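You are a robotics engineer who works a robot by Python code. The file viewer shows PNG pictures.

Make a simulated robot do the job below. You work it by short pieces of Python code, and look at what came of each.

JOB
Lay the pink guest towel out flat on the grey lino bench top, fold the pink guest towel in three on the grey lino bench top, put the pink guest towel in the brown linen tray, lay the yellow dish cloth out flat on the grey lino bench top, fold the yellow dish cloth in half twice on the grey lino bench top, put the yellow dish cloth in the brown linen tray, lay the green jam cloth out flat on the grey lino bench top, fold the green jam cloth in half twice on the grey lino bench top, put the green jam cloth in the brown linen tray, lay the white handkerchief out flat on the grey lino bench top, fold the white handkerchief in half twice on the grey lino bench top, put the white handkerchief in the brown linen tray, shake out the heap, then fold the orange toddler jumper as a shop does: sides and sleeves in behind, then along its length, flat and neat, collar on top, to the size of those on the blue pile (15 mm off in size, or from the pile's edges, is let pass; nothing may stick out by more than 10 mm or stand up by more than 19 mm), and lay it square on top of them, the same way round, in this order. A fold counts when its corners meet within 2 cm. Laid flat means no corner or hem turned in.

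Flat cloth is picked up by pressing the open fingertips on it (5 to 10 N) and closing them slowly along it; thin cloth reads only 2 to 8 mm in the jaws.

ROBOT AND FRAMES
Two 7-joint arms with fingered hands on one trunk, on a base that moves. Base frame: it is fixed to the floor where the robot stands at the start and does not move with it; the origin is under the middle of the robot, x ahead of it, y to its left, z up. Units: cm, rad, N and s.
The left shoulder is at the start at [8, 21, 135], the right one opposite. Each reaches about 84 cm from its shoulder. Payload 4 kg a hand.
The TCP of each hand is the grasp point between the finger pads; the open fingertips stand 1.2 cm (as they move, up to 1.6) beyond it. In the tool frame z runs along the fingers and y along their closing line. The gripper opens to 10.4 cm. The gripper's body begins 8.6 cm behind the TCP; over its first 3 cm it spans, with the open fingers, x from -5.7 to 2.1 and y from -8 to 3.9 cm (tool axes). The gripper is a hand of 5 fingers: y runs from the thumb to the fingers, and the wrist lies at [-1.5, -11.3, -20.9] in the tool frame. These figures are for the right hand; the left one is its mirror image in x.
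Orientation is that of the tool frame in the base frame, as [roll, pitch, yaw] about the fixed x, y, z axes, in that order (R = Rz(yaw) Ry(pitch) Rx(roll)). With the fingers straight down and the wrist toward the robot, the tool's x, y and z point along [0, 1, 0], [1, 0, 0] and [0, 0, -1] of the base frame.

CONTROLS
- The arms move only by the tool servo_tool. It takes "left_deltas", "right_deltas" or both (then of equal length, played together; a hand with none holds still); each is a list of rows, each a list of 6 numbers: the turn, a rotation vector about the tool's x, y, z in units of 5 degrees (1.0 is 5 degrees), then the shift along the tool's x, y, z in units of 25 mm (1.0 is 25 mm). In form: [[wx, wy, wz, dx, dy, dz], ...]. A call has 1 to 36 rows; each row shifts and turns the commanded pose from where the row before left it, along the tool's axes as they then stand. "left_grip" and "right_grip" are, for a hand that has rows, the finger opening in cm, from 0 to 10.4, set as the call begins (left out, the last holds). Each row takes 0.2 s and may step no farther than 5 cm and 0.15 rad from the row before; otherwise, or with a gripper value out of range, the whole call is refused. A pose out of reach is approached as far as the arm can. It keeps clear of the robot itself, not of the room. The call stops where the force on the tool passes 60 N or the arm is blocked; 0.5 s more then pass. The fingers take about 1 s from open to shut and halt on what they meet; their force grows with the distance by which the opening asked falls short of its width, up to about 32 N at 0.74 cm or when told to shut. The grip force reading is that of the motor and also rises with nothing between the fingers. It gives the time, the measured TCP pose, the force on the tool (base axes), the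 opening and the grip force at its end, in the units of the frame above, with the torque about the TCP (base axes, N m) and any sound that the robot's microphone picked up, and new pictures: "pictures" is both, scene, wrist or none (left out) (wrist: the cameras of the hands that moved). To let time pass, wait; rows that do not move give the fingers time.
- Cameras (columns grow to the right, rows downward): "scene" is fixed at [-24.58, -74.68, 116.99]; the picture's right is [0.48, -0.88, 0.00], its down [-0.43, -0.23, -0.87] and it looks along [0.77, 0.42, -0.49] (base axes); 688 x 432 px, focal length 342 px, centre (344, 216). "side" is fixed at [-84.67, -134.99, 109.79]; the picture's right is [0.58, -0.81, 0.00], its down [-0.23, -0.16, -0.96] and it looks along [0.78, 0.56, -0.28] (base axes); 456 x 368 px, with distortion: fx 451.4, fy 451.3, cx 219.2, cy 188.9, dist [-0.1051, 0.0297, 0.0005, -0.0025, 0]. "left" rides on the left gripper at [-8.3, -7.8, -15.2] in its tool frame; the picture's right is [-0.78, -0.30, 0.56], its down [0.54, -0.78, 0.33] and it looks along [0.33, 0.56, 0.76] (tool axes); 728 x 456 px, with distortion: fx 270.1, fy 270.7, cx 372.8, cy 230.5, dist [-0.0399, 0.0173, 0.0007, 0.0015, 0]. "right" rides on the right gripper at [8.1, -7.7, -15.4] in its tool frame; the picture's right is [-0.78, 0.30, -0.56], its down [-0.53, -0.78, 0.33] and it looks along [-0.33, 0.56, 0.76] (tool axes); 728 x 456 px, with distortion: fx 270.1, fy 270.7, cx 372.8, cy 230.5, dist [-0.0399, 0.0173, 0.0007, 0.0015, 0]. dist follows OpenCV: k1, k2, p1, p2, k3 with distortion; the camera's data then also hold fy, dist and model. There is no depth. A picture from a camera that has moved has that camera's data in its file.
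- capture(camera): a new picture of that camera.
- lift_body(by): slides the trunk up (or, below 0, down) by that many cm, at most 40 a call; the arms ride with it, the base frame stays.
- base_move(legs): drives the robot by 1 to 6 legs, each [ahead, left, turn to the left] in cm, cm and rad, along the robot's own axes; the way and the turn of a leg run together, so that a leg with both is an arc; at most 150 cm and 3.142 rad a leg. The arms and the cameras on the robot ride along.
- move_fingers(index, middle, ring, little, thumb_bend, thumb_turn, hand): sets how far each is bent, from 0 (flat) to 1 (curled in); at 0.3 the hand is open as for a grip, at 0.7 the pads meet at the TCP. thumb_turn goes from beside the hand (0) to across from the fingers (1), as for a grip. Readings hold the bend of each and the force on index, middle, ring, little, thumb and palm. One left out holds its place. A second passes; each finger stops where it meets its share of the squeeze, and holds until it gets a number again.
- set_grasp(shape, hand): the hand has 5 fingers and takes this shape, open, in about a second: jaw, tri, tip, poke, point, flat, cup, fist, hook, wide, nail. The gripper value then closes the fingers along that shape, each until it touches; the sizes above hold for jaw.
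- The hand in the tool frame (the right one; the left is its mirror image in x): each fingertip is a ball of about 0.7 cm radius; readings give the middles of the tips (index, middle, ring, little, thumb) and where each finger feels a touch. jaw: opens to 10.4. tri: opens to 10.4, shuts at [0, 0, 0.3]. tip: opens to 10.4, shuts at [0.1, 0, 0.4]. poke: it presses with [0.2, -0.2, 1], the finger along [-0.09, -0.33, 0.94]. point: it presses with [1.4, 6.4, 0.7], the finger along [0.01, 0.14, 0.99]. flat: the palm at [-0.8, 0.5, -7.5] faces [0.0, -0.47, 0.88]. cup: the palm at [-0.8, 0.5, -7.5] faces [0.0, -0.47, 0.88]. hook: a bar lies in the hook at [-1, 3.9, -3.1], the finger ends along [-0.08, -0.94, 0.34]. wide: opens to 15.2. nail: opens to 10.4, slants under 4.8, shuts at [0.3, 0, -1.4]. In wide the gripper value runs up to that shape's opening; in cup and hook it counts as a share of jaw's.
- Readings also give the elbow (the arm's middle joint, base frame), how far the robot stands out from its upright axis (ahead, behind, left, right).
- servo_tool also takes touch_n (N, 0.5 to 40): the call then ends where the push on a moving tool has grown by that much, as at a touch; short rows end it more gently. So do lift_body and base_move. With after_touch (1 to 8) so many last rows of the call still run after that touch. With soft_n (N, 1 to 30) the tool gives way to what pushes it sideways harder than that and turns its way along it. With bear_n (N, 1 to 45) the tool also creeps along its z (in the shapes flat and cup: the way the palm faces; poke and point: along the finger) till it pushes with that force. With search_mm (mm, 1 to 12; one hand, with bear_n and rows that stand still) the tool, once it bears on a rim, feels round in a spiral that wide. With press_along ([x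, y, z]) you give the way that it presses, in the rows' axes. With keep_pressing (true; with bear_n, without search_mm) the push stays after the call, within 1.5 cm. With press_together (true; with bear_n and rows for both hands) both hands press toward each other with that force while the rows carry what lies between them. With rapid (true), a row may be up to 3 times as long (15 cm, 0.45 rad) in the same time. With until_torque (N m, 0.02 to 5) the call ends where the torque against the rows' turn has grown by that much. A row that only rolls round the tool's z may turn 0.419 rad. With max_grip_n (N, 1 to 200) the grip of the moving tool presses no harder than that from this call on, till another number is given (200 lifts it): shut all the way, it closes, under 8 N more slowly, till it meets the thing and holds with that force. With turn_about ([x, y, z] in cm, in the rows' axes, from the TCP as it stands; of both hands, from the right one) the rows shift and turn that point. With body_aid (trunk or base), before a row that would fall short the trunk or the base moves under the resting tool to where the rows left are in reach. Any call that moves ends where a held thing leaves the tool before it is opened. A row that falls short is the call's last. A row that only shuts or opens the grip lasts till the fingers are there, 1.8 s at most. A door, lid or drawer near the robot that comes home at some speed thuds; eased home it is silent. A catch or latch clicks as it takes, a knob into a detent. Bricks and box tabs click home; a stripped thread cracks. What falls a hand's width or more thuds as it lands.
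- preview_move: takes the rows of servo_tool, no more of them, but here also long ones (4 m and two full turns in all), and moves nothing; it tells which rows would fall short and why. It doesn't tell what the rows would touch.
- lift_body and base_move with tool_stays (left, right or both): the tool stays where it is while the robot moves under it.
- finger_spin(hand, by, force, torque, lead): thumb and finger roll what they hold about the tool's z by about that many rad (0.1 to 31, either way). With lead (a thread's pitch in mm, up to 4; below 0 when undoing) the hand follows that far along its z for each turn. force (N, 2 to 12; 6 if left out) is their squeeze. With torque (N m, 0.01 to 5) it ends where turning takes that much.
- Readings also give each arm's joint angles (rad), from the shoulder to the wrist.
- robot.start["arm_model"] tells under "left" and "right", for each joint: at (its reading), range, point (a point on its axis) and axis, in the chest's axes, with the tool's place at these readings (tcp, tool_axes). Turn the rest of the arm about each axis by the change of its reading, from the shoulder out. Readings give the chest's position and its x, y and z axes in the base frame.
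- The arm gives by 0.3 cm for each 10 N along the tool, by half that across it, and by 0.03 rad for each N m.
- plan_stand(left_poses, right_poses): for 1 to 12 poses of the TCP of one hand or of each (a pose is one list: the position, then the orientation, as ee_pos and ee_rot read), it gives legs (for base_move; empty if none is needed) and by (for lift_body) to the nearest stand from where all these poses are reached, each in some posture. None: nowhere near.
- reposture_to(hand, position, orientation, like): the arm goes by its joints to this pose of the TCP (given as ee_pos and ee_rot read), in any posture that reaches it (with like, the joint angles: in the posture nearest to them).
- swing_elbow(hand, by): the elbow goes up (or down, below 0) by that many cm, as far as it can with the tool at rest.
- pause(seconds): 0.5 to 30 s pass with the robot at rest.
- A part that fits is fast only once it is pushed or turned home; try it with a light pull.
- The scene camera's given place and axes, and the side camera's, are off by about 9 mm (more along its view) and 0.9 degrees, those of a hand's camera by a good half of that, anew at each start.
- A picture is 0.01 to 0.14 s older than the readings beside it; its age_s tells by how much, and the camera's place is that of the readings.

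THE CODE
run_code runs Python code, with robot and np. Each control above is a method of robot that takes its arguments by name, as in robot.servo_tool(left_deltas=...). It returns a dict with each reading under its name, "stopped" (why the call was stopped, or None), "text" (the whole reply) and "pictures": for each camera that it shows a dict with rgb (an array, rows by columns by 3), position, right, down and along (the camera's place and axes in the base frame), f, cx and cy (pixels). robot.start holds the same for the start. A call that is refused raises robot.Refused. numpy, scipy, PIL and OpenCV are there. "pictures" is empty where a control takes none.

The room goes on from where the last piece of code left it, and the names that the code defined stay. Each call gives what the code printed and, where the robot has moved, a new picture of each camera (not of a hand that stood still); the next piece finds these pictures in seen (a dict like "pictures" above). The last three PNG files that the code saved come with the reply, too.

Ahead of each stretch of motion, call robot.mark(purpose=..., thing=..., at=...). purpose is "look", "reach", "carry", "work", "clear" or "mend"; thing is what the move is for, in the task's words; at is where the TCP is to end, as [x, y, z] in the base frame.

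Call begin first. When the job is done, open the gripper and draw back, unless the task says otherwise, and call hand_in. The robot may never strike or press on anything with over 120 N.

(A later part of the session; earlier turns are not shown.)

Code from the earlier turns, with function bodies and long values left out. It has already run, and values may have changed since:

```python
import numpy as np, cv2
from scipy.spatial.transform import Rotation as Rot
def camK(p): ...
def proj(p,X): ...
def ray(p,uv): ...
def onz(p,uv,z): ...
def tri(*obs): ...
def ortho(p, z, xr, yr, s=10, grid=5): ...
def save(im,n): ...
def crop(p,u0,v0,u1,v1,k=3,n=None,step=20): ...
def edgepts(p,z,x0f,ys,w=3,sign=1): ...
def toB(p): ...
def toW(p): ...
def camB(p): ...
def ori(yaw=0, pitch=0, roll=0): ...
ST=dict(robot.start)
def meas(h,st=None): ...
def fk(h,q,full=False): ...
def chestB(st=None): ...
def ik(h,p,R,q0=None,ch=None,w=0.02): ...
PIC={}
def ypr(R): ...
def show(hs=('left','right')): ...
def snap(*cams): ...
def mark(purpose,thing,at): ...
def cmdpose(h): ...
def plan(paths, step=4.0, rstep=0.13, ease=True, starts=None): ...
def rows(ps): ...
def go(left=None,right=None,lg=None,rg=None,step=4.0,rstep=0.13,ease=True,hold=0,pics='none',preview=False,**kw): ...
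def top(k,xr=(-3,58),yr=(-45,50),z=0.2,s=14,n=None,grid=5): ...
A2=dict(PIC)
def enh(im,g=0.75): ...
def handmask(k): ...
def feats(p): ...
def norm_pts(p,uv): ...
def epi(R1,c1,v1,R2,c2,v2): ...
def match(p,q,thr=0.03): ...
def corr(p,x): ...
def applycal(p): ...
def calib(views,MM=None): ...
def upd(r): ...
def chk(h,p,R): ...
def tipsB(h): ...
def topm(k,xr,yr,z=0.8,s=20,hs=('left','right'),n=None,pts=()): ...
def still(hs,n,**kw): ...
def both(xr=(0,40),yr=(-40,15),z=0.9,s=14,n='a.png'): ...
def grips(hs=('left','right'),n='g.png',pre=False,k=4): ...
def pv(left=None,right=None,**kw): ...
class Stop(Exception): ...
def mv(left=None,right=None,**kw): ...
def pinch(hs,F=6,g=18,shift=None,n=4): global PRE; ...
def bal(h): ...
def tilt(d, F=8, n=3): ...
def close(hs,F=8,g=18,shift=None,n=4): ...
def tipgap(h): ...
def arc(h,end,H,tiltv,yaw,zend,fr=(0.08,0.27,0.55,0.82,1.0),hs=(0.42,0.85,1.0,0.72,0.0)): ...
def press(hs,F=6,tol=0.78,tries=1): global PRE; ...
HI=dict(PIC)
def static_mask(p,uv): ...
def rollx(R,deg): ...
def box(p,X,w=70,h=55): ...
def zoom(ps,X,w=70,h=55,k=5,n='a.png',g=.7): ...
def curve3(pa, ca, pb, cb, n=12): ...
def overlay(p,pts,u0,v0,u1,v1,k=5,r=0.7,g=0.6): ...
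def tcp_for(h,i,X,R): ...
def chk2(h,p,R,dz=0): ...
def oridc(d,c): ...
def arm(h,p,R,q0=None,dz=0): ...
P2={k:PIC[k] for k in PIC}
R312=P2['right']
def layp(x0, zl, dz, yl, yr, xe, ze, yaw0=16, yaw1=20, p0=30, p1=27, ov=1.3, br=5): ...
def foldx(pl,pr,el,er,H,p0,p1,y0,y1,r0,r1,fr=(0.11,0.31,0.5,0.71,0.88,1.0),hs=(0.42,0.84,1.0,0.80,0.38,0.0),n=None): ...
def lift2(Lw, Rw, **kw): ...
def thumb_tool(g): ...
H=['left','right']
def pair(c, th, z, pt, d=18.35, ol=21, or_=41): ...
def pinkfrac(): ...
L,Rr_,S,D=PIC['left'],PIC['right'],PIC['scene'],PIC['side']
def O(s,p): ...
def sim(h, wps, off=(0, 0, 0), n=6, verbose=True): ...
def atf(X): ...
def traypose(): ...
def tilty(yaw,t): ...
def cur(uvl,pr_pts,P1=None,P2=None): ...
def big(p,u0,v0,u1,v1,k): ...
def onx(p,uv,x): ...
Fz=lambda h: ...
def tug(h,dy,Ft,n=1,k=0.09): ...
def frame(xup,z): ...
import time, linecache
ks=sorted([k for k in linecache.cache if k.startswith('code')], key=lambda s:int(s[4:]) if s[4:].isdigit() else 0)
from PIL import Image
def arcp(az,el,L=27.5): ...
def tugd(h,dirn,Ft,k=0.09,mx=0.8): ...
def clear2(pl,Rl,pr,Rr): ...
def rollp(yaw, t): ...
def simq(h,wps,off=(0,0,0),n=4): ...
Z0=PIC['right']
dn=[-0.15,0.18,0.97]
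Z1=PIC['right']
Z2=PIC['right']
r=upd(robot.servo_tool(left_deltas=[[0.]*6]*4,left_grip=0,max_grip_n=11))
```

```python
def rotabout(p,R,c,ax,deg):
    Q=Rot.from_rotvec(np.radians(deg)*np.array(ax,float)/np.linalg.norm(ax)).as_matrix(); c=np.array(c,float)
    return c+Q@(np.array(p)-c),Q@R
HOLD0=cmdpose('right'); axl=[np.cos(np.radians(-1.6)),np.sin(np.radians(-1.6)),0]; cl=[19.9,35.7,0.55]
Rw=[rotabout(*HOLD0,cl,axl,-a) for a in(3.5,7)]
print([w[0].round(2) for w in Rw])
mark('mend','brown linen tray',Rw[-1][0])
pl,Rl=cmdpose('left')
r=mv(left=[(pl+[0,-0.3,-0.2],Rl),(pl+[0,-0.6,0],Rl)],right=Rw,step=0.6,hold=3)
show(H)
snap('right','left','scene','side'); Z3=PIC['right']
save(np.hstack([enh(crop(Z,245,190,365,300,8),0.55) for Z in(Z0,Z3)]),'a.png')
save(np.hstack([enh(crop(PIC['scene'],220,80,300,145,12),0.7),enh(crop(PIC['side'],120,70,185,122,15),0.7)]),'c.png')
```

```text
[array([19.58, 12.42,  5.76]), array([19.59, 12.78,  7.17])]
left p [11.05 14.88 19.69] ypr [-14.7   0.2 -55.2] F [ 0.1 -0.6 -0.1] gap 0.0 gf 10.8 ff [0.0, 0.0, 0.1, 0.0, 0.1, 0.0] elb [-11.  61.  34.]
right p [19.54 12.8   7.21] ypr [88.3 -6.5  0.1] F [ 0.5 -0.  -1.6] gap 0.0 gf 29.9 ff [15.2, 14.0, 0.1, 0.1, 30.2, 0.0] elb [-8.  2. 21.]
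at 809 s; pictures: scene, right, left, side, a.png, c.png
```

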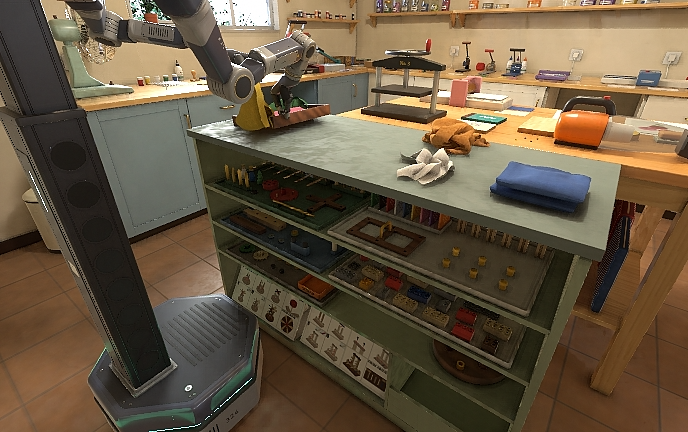

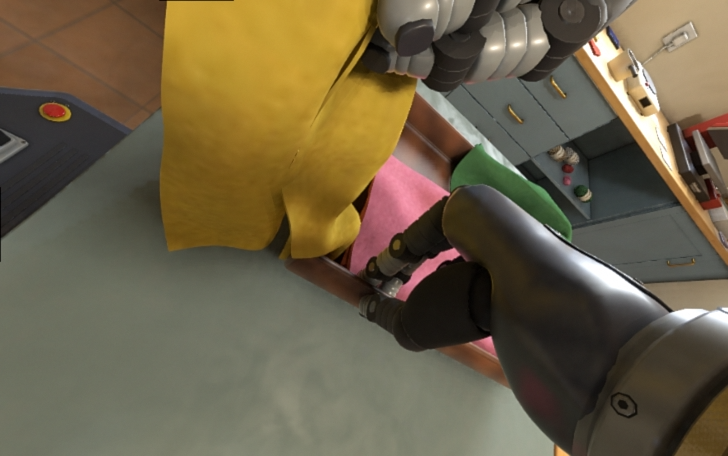

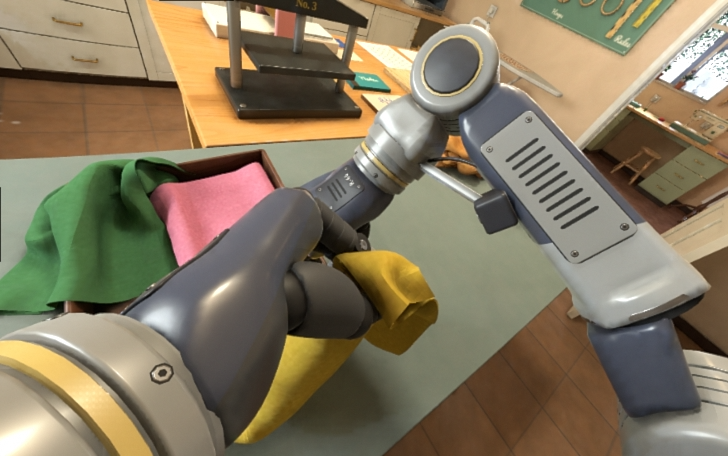

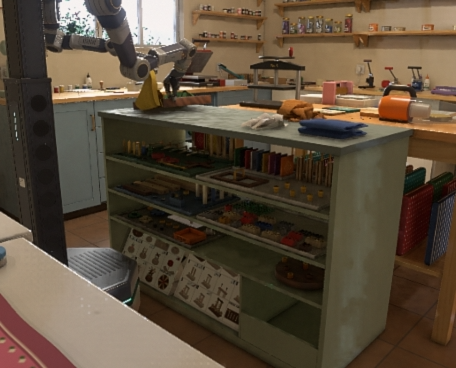

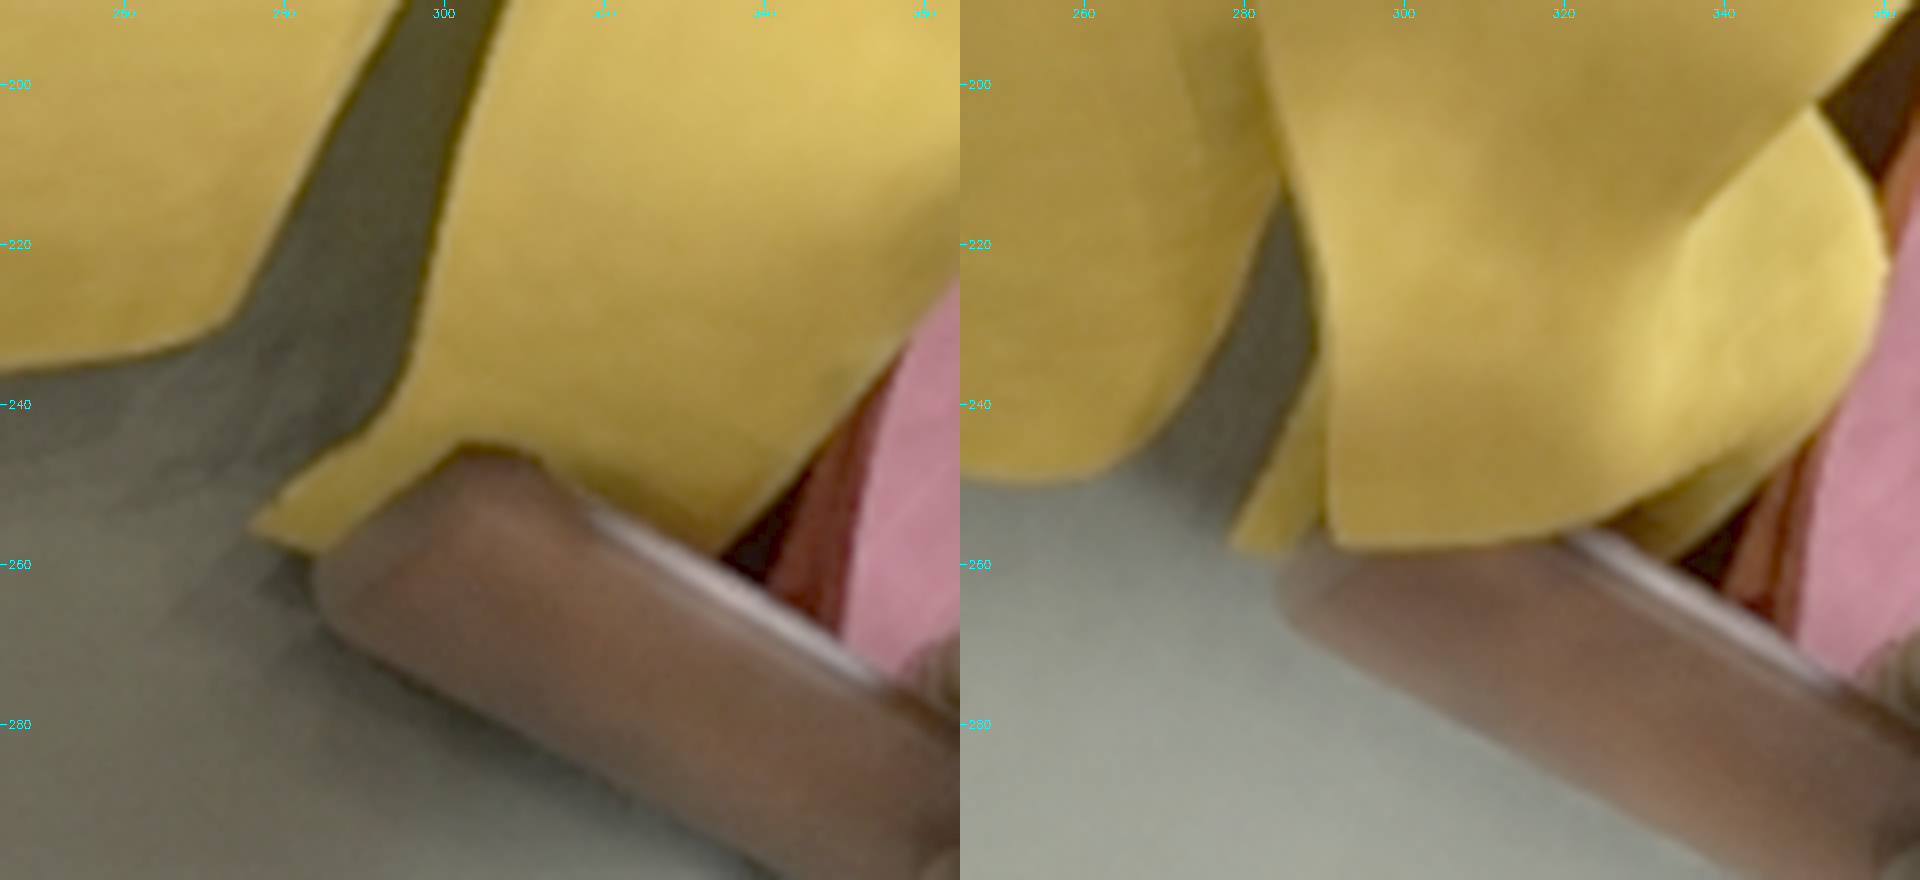

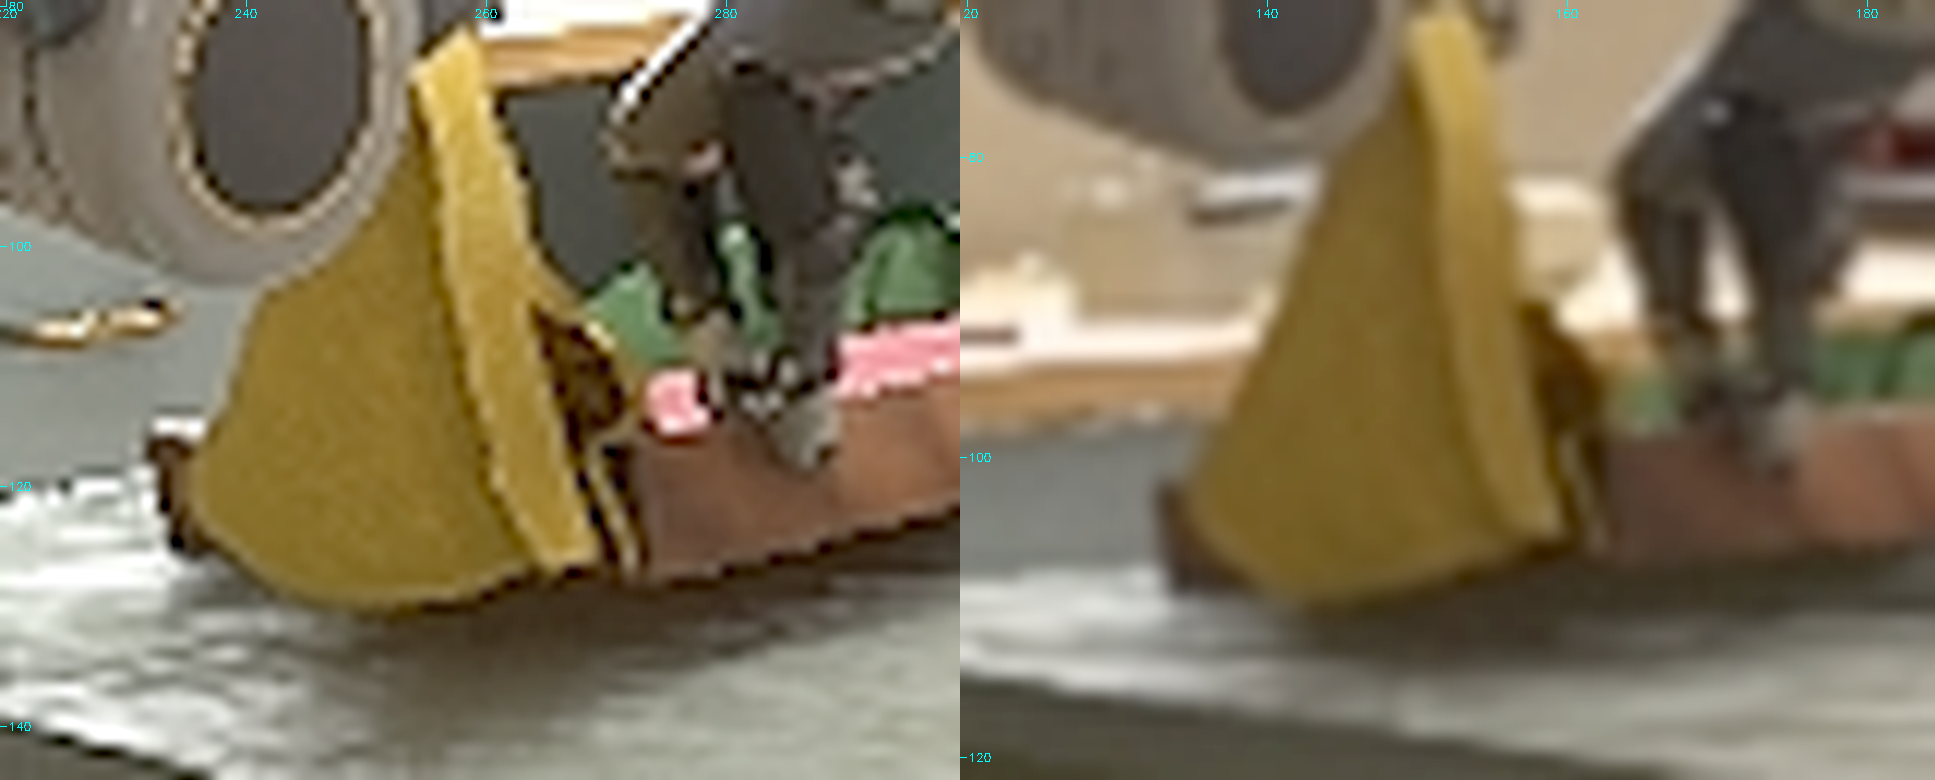

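```python
for k in ['P0','L','S','P0B','A1','A2','HI','A','B','P1','Rr_','L1','P2','R312','PF','KEEP_L1']:
    v=globals()[k]
    if 'rgb' in v: print(k,v['rgb'].shape,np.round(v['position'],0))
    else: print(k,{c:np.round(p['position'],0).tolist() for c,p in v.items() if isinstance(p,dict)})
idx=[k for k in ks if 'yellow' in ''.join(linecache.cache[k][2])]
print(idx)
i0=ks.index(idx[0])
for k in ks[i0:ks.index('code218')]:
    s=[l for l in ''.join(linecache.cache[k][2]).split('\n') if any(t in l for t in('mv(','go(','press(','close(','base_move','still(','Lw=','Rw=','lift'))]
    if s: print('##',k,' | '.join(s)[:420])
```

```text
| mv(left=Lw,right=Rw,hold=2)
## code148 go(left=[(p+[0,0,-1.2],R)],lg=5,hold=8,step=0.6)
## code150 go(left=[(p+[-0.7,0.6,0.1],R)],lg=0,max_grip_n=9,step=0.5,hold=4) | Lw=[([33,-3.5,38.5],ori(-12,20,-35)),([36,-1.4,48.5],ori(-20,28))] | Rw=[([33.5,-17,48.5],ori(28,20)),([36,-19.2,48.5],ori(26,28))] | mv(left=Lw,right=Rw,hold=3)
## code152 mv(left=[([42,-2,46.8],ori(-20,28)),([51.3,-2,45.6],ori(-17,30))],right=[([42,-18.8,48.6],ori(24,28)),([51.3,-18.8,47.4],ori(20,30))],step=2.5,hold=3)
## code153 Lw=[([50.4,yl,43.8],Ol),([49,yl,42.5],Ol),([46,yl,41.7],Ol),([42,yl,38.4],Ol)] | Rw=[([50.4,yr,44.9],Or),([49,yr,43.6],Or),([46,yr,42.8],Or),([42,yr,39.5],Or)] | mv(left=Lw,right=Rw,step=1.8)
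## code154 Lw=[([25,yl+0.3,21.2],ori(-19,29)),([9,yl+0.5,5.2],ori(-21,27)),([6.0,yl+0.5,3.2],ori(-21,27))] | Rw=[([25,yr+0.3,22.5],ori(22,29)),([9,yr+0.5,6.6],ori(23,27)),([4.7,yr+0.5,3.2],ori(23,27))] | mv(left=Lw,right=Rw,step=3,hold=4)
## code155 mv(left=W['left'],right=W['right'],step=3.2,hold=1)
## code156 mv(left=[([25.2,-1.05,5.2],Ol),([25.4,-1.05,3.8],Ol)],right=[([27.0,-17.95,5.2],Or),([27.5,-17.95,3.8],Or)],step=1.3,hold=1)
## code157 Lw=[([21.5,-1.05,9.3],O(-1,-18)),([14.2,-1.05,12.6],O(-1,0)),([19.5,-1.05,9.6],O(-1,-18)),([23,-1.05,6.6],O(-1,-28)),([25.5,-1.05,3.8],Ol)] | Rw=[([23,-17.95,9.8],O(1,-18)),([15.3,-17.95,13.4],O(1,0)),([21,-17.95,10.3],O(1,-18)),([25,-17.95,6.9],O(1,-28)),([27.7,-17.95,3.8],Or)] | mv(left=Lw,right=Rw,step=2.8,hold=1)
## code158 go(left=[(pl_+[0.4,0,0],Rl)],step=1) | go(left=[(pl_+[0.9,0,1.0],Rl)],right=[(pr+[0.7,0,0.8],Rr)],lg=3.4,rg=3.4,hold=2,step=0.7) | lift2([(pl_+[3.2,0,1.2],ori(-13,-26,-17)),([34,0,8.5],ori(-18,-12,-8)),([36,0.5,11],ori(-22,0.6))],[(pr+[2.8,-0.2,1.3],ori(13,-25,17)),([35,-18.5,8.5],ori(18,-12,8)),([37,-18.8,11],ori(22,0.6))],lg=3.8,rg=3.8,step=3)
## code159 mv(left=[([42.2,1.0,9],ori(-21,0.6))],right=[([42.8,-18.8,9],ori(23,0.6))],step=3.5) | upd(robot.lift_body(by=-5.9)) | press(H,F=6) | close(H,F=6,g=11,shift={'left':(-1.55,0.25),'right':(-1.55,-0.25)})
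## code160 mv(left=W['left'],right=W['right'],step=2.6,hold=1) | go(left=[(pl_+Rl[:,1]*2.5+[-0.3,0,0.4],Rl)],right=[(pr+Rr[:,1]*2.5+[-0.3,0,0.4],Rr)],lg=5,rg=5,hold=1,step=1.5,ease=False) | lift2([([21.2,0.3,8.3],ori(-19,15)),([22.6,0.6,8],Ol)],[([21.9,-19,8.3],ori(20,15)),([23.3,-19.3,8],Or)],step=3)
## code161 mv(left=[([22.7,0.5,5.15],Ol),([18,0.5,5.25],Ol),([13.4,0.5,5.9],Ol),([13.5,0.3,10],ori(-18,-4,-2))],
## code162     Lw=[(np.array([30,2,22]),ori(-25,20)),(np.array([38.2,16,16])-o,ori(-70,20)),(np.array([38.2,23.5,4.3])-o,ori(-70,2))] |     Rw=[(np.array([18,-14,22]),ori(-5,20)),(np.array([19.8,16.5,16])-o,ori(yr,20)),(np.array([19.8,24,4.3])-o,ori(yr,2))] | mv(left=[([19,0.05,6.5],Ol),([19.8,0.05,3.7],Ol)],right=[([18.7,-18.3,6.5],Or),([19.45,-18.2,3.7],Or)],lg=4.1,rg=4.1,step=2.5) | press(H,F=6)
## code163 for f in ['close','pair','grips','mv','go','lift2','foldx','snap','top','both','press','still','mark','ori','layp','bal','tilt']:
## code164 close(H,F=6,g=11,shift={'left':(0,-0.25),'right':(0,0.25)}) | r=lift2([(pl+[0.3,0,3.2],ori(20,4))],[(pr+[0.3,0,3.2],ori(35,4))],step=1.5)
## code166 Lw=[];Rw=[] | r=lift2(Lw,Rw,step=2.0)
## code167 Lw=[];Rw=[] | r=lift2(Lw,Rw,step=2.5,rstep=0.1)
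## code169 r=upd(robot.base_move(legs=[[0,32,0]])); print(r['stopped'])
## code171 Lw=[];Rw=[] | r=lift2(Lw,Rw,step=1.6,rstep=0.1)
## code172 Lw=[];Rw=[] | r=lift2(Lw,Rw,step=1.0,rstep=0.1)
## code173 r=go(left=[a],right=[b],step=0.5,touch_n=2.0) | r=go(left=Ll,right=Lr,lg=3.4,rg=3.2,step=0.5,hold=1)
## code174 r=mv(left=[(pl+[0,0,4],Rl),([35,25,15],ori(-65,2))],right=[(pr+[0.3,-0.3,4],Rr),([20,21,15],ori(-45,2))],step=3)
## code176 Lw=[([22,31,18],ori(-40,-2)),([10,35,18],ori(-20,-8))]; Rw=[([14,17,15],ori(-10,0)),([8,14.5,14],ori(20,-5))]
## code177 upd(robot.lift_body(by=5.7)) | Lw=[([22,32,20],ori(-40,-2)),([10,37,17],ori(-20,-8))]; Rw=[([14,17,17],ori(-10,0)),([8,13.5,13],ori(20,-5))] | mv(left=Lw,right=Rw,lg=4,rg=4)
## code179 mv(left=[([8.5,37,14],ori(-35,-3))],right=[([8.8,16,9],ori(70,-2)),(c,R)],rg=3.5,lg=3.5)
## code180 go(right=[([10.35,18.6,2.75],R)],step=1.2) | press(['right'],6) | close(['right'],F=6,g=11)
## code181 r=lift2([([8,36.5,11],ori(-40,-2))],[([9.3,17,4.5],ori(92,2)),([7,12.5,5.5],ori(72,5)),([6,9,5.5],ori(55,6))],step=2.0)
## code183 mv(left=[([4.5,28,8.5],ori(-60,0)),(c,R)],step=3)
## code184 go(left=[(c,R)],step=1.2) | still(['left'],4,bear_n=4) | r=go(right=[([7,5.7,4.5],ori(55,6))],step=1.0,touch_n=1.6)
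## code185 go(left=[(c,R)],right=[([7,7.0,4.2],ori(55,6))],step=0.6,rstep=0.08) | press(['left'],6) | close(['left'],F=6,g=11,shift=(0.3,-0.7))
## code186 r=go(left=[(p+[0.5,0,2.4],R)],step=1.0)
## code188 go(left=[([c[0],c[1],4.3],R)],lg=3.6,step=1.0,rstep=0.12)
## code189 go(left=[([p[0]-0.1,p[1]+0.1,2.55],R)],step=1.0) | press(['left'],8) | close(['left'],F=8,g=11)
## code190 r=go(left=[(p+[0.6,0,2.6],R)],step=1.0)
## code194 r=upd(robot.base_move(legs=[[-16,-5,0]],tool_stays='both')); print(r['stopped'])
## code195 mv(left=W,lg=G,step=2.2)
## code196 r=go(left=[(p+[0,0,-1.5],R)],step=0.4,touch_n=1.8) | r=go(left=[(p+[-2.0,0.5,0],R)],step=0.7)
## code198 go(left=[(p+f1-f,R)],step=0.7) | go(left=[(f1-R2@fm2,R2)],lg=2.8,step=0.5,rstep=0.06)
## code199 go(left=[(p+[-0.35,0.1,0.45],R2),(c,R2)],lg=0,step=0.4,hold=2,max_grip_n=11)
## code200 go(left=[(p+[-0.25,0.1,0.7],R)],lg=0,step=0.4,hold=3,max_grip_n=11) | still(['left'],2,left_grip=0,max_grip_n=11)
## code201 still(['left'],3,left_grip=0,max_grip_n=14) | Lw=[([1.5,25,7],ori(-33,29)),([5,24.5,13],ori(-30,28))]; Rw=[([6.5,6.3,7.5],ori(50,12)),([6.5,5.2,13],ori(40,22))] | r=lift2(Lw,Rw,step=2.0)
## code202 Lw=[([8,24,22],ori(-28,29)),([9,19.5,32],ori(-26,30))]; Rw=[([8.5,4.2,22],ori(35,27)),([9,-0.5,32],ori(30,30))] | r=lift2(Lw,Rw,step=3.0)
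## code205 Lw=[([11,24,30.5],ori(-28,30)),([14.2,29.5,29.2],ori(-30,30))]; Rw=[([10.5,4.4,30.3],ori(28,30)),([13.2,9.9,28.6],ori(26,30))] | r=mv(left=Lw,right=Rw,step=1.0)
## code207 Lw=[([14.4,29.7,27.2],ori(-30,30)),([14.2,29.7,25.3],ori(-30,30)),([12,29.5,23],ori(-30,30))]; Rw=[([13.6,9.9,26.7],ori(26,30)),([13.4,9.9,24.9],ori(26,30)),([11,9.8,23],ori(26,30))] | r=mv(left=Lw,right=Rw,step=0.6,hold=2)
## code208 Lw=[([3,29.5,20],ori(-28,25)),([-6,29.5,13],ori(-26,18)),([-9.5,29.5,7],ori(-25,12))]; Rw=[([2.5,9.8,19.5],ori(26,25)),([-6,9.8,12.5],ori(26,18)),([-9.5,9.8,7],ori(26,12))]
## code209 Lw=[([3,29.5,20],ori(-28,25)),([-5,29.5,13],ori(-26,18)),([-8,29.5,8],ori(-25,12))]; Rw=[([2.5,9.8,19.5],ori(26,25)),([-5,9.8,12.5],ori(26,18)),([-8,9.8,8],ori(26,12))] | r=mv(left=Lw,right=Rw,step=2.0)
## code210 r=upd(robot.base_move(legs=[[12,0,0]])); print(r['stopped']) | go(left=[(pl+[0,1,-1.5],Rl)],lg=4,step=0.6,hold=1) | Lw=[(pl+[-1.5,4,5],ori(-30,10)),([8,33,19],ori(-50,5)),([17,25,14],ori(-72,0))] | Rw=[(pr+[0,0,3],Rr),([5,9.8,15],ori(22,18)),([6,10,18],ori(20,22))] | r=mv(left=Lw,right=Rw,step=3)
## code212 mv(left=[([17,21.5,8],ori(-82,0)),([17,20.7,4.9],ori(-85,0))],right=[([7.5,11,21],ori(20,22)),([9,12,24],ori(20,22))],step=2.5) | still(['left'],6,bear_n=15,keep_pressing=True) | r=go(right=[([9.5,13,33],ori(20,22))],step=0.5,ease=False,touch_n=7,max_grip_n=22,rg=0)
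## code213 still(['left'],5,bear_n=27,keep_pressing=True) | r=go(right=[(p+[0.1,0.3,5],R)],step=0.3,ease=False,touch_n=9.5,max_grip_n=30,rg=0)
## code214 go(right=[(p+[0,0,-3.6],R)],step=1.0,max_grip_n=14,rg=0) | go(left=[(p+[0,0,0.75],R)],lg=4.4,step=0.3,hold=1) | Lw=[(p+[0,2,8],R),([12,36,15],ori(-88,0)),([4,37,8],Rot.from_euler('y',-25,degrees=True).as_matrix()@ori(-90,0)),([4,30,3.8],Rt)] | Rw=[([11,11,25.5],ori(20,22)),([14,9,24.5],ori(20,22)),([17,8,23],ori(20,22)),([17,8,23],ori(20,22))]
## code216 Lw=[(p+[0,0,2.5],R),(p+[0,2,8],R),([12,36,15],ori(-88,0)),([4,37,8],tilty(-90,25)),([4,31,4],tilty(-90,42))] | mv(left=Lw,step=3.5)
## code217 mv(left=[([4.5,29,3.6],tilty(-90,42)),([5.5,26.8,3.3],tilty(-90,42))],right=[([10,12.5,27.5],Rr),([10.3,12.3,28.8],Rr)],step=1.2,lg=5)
at 809 s; pictures: none, as the robot has not moved
```

```python
for k in ['P0','L','S','P0B','A1','A2','HI','A','B','P1','Rr_','L1','P2','R312','PF','KEEP_L1']:
    v=globals()[k]
    if 'rgb' in v: print(k,v['rgb'].shape,np.round(v['position'],0))
    else: print(k,{c:np.round(p['position'],0).tolist() for c,p in v.items() if isinstance(p,dict)})
S0=robot.start['pictures']
save(np.vstack([enh(crop(S0['scene'],215,85,345,140,12),0.75),enh(crop(S0['side'],115,78,219,122,15),0.75)]),'a.png')
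Image.fromarray(np.hstack([S0['left']['rgb'],S0['right']['rgb']])).save('b.png')
```

```text
P0 {'scene': [-65.0, -77.0, 32.0], 'left': [4.0, -1.0, 29.0], 'right': [7.0, -30.0, 31.0], 'side': [-116.0, -146.0, 25.0]}
L (456, 728, 3) [35. -5. 55.]
S (432, 688, 3) [-65. -77.  32.]
P0B {'scene': [-65.0, -77.0, 32.0], 'right': [-21.0, -28.0, 40.0], 'left': [-14.0, -11.0, 42.0], 'side': [-116.0, -146.0, 25.0]}
A1 {'scene': [-65.0, -77.0, 32.0], 'left': [5.0, -27.0, 42.0], 'right': [-4.0, -43.0, 40.0]}
A2 {'scene': [-65.0, -77.0, 32.0], 'left': [7.0, 13.0, 33.0], 'right': [6.0, -20.0, 32.0]}
HI {'scene': [-65.0, -77.0, 32.0], 'left': [1.0, 10.0, 56.0], 'right': [19.0, -1.0, 55.0], 'side': [-116.0, -146.0, 25.0]}
A (456, 728, 3) [  5. -12.  40.]
B (456, 728, 3) [ 15. -37.  15.]
P1 {'scene': [-65.0, -77.0, 32.0], 'left': [6.0, -16.0, 29.0], 'right': [18.0, -34.0, 19.0], 'side': [-116.0, -146.0, 25.0]}
Rr_ (456, 728, 3) [ 35. -16.  57.]
L1 (456, 728, 3) [  5. -12.  40.]
P2 {'scene': [-65.0, -77.0, 32.0], 'left': [5.0, -12.0, 40.0], 'right': [26.0, 14.0, 63.0], 'side': [-116.0, -146.0, 25.0]}
R312 (456, 728, 3) [26. 14. 63.]
PF {'left': [2.0, -2.0, 12.0], 'right': [3.0, -16.0, 11.0]}
KEEP_L1 (456, 728, 3) [27. -7. 32.]
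at 809 s; pictures: a.png, b.png
```

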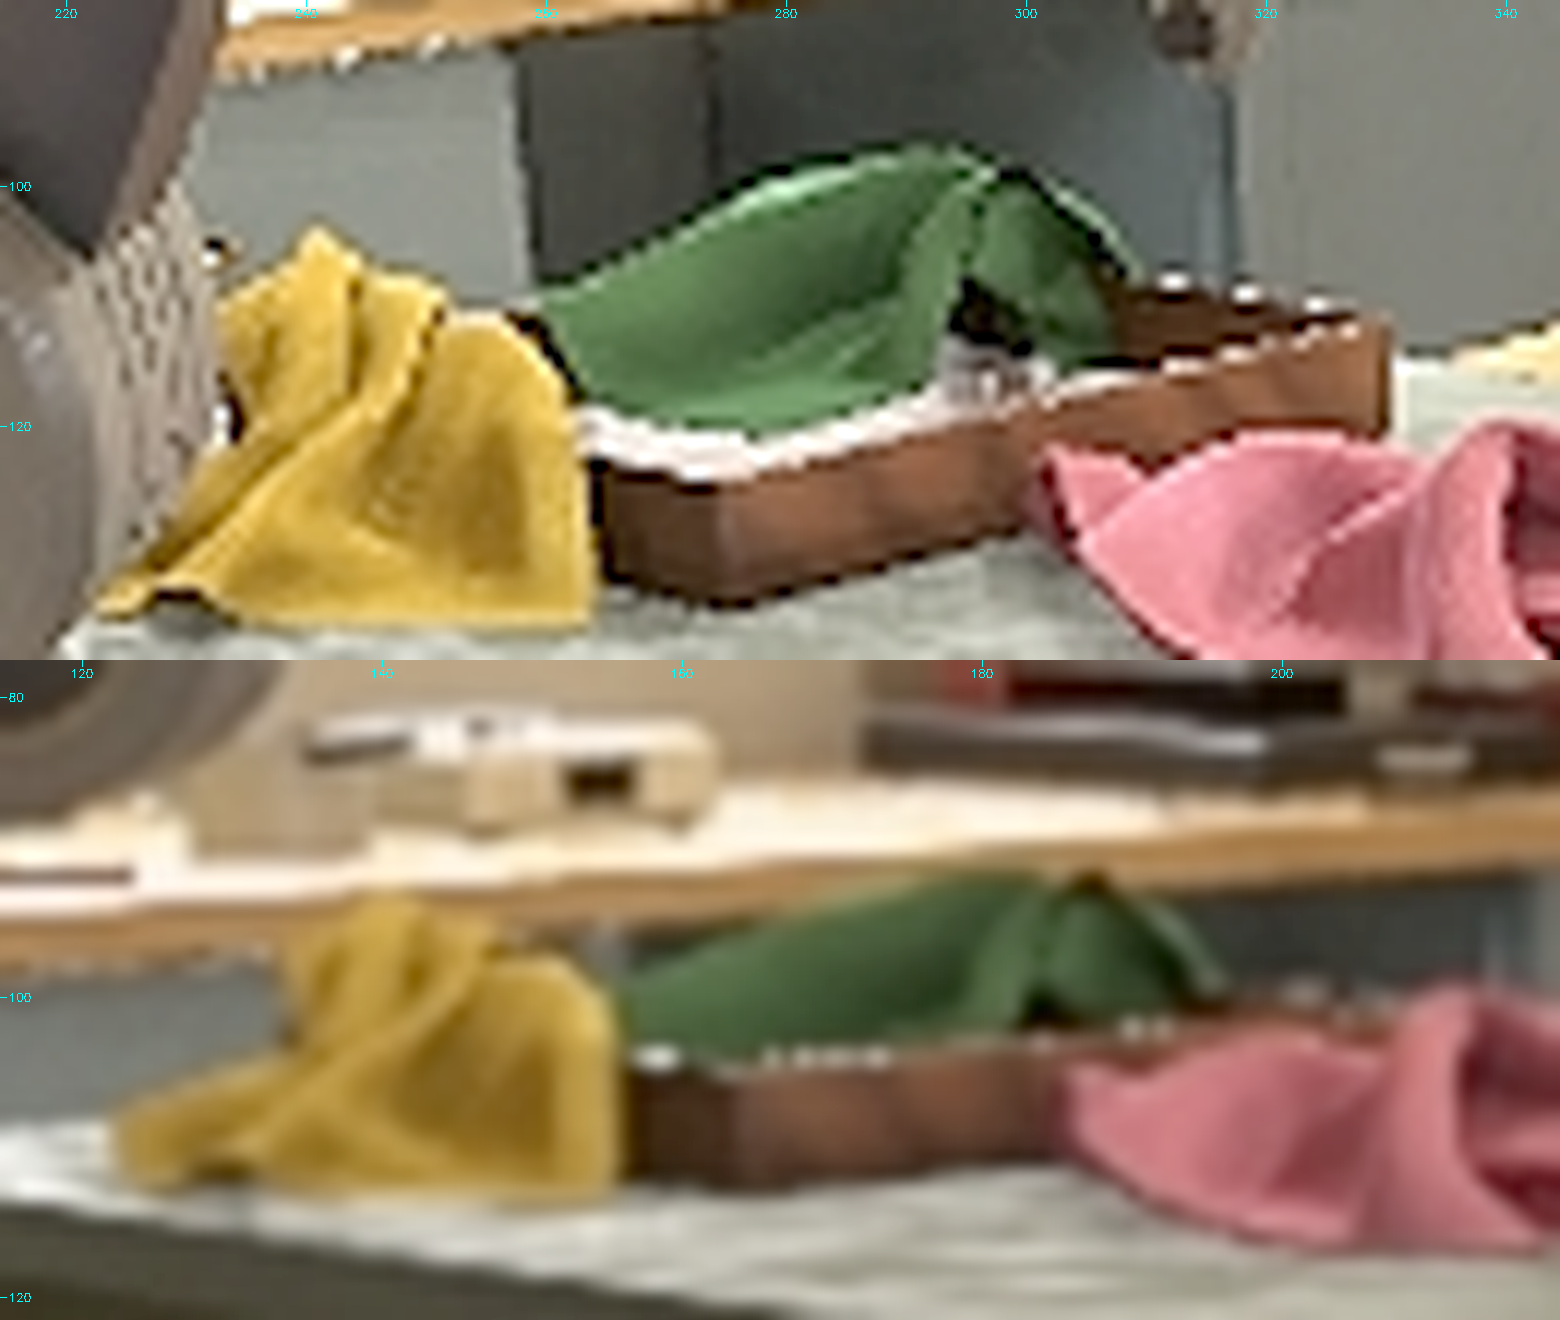

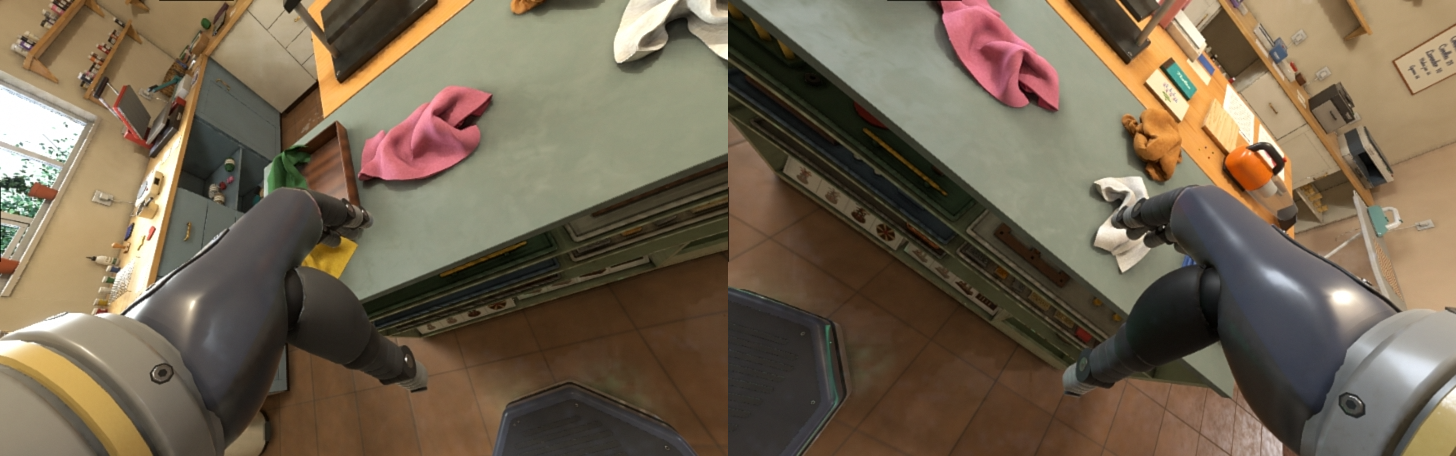

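```python
ims=[]
for P in (HI['left'],HI['right'],R312,L,A2['left']):
    try:
        uv=np.array([proj(P,np.array(q)) for q in([0,10,1],[0,45,1],[48,10,1],[48,45,1])]); print(uv.round(0).tolist())
    except Exception as e: print(e)
Image.fromarray(np.vstack([np.hstack([HI['left']['rgb'],HI['right']['rgb']]),np.hstack([R312['rgb'],L['rgb']]),np.hstack([A2['left']['rgb'],P2['left']['rgb']])])).save('a.png')
```

```text
[[570.0, 343.0], [-10000.0, -10000.0], [338.0, 390.0], [361.0, 633.0]]
[[46.0, 258.0], [148.0, 88.0], [349.0, 304.0], [358.0, 175.0]]
[[-10000.0, -10000.0], [-10000.0, -10000.0], [48.0, 427.0], [-10000.0, -10000.0]]
[[-10000.0, -10000.0], [-10000.0, -10000.0], [537.0, 567.0], [334.0, 754.0]]
[[688.0, 371.0], [-10000.0, -10000.0], [330.0, 185.0], [238.0, 343.0]]
at 809 s; pictures: a.png
```

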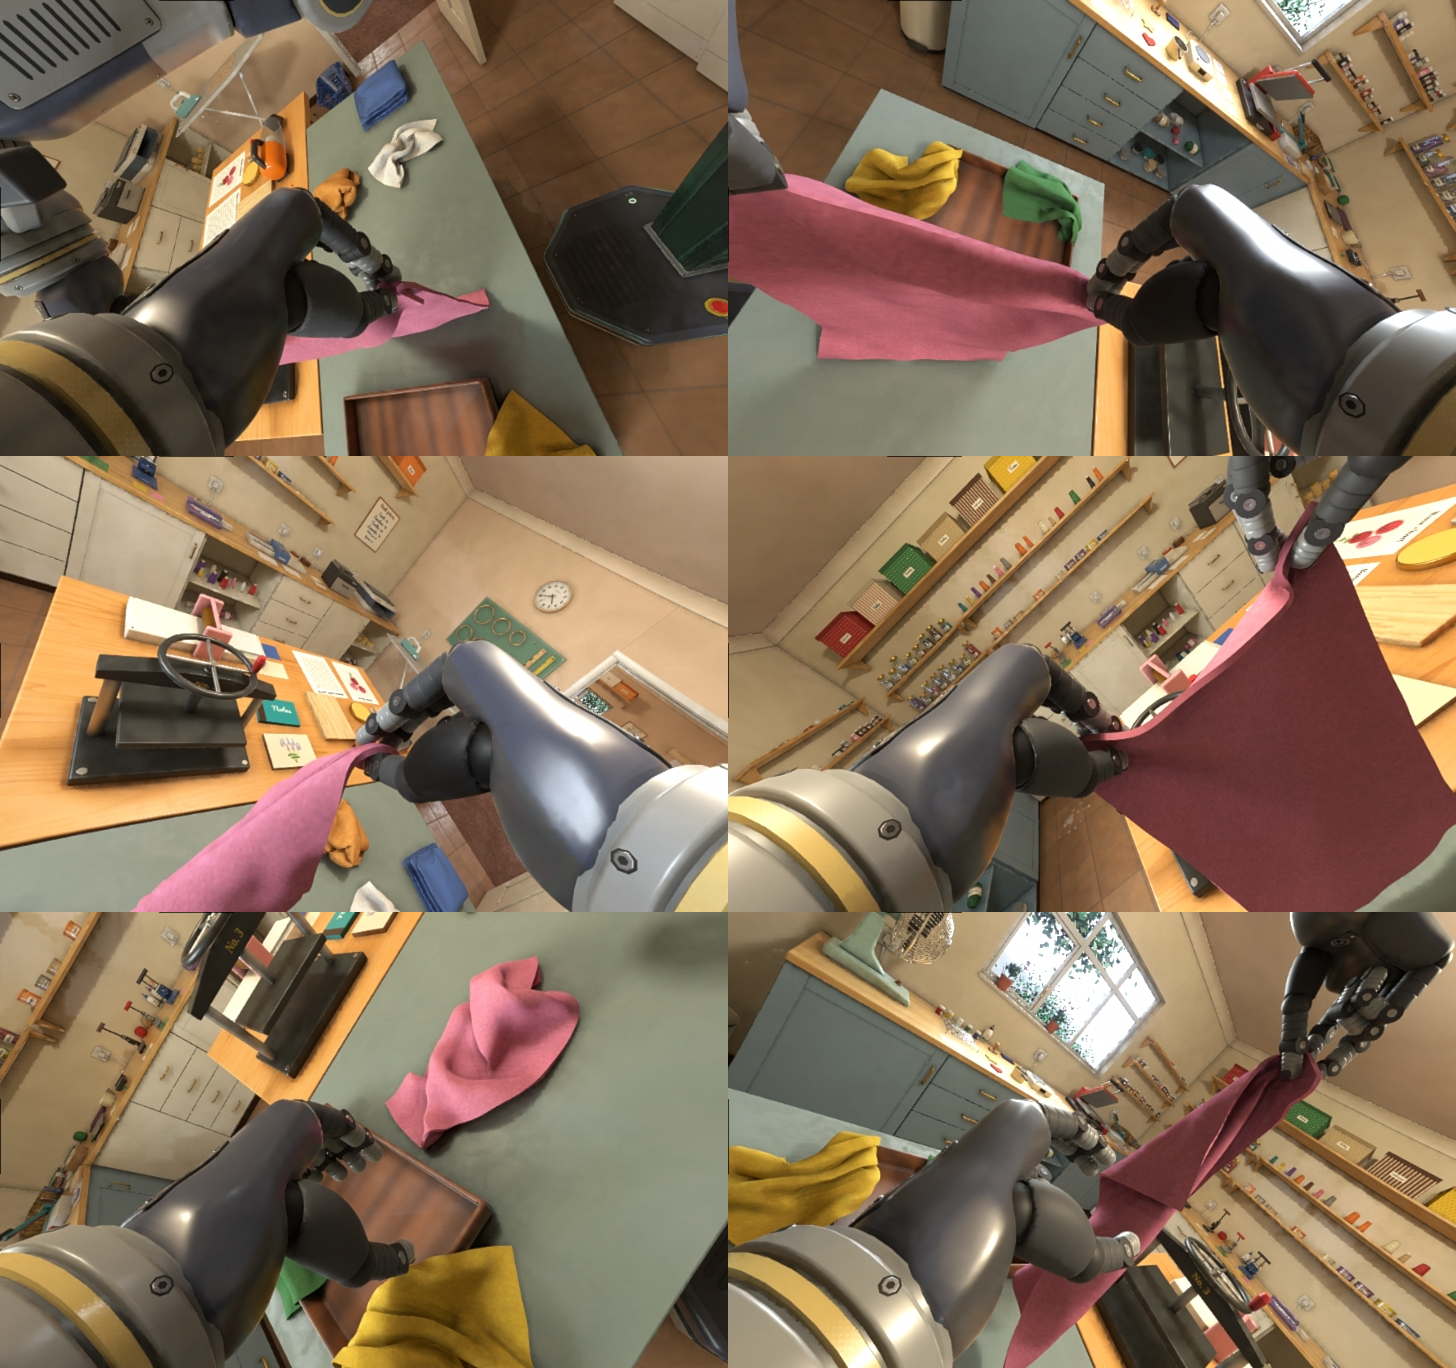

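```python
save(enh(crop(HI['right'],110,125,370,260,7),0.7),'a.png')
save(np.hstack([enh(crop(A2['left'],300,300,540,456,4),0.65),enh(crop(P2['left'],0,190,200,346,4),0.65)]),'b.png')
```

```text
at 809 s; pictures: a.png, b.png
```

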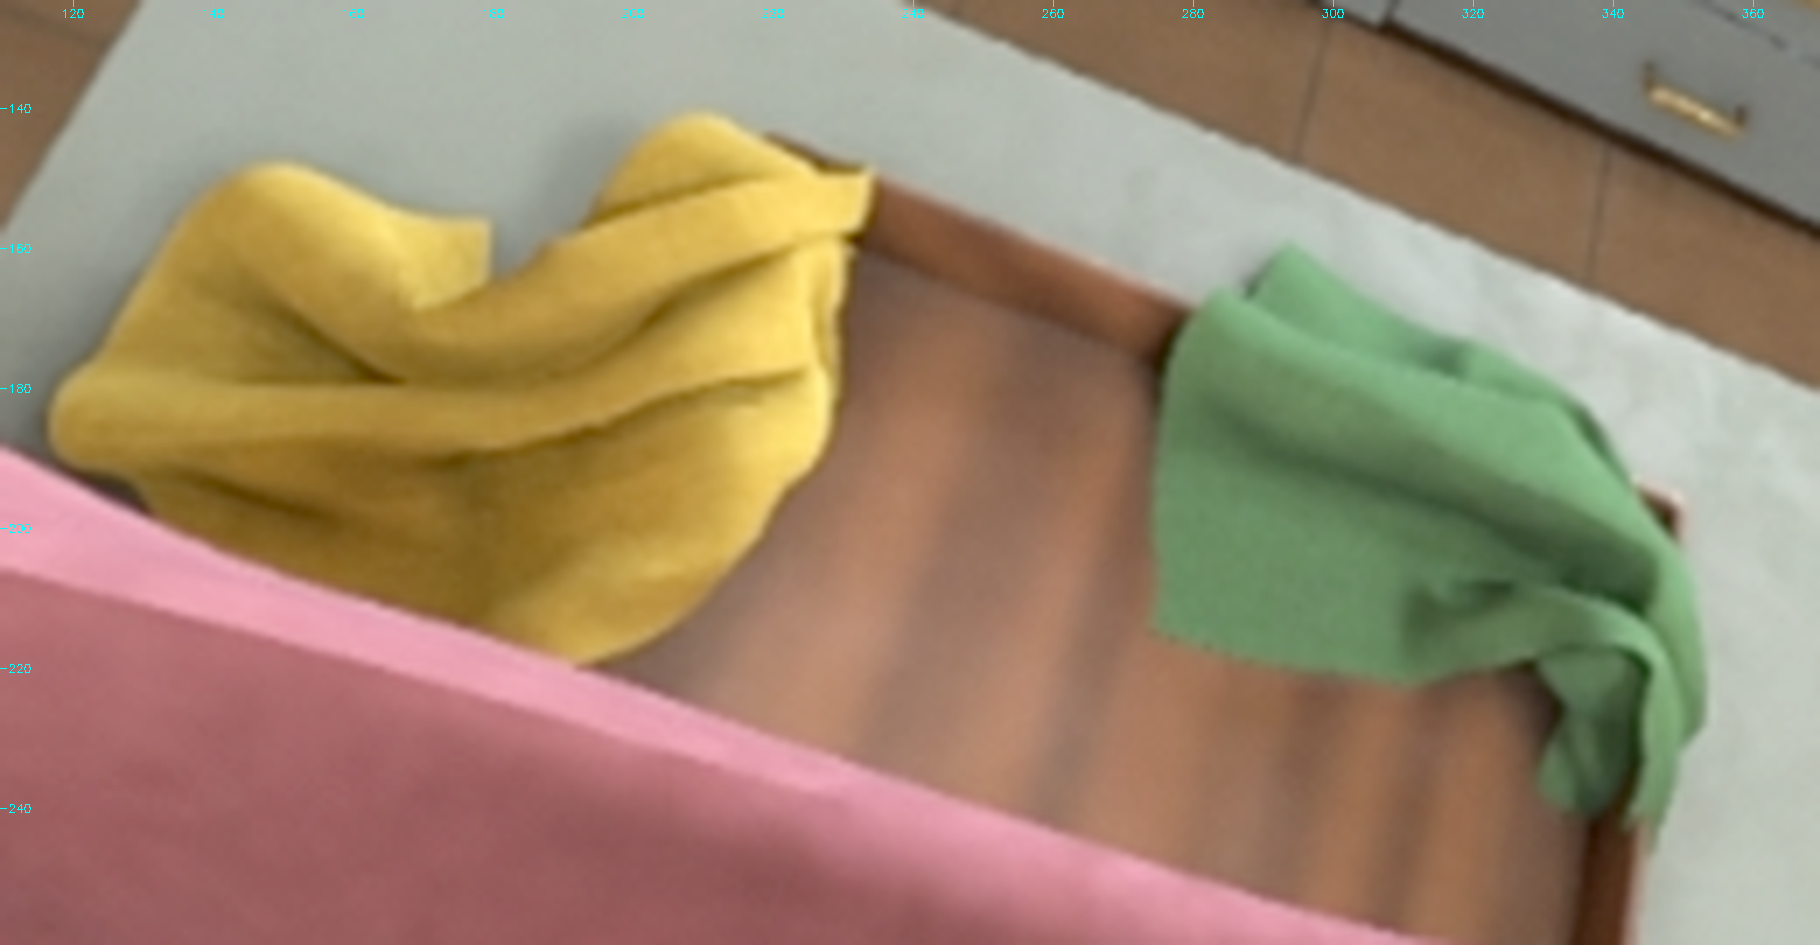

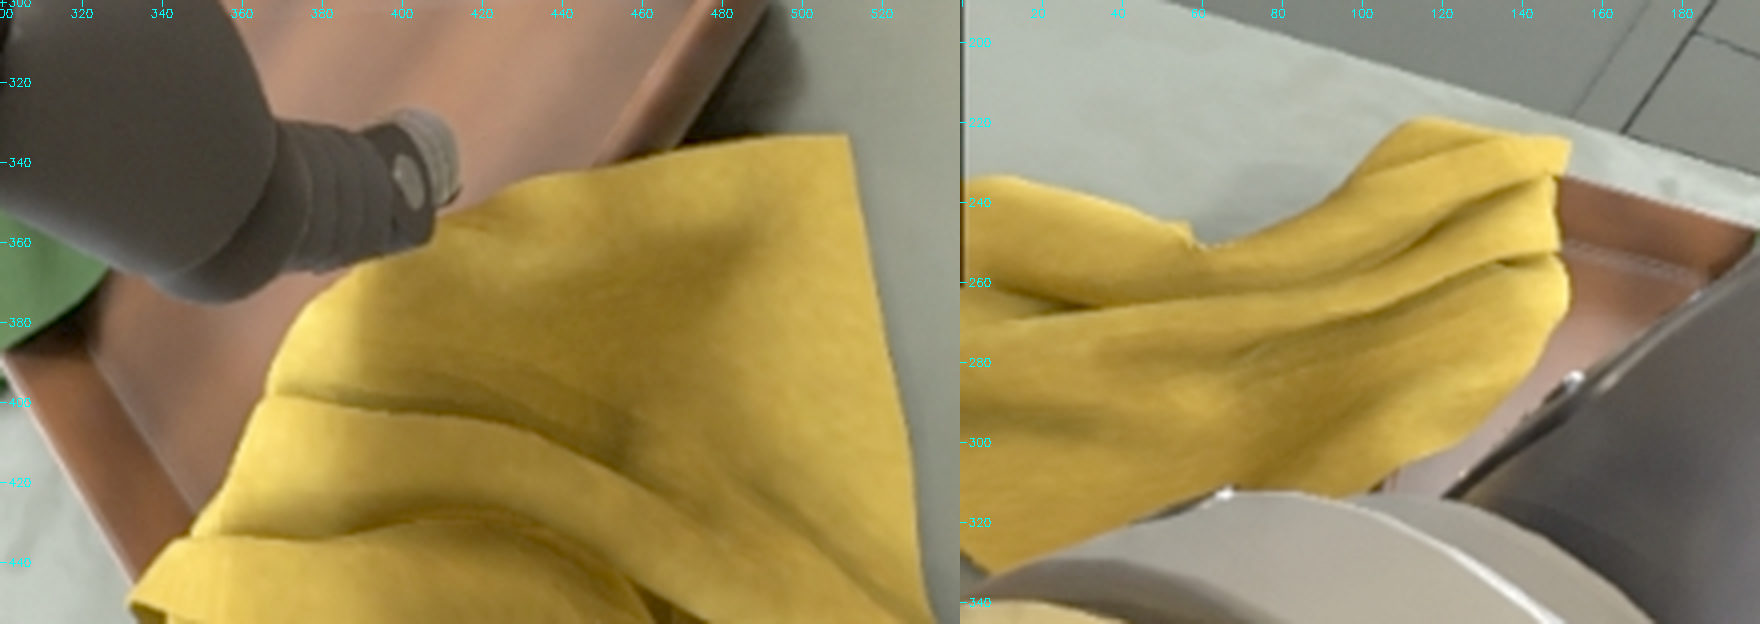

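```python
Rw=[rotabout(*HOLD0,cl,axl,-a) for a in(3.5,0.15)]
pl,Rl=cmdpose('left')
r=mv(left=[(pl+[0,0.3,-0.5],Rl),([11.2,15.5,18.9],Rl)],right=Rw,step=0.6,hold=1)
show(H)
p,R=cmdpose('right')
mark('look','yellow dish cloth',[28.5,19,6.5])
go(right=[(p+[0,-0.2,0.1],R)],rg=2.6,hold=2)
r=mv(left=[([11.2,15.5,19.0],Rl),([11.2,15.5,19.1],Rl),([11.2,15.5,19.3],Rl)],right=[(p+[0.8,-0.2,3.2],R),([25,15,7.6],ori(90,0)),([28.5,19,6.5],ori(92,0))],step=2,hold=1)
show(H)
snap('right','left','scene','side'); Z4=PIC['right']
uv=proj(Z4,np.array([14.5,18,2])); print(uv)
save(enh(crop(Z4,100,60,330,330,6),0.5),'a.png')
```

```text
left p [11.12 15.58 18.85] ypr [-14.7   0.2 -55.2] F [-0.2  0.8  1.1] gap 0.0 gf 10.7 ff [0.0, 0.0, 0.0, 0.0, 0.0, 0.0] elb [-12.  61.  34.]
right p [19.64 12.18  4.42] ypr [88.2 -0.5  0.2] F [-0.7  0.3 -3.1] gap 0.0 gf 29.8 ff [15.0, 14.5, 0.0, 0.0, 30.1, 0.1] elb [-9.  1. 21.]
left p [11.29 15.55 19.32] ypr [-14.7   0.2 -55.2] F [ 0.1  1.  -0.6] gap 0.0 gf 10.9 ff [0.0, 0.1, 0.1, 0.1, 0.0, 0.0] elb [-12.  61.  33.]
right p [28.33 18.88  6.56] ypr [92.   0.2 -0.3] F [ 0.4 -0.5  0.8] gap 2.55 gf 0.0 ff [0.1, 0.0, 0.0, 0.1, 0.1, 0.1] elb [ 1.  2. 34.]
[175.2031513  204.21498816]
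at 814 s; pictures: scene, right, left, side, a.png
```

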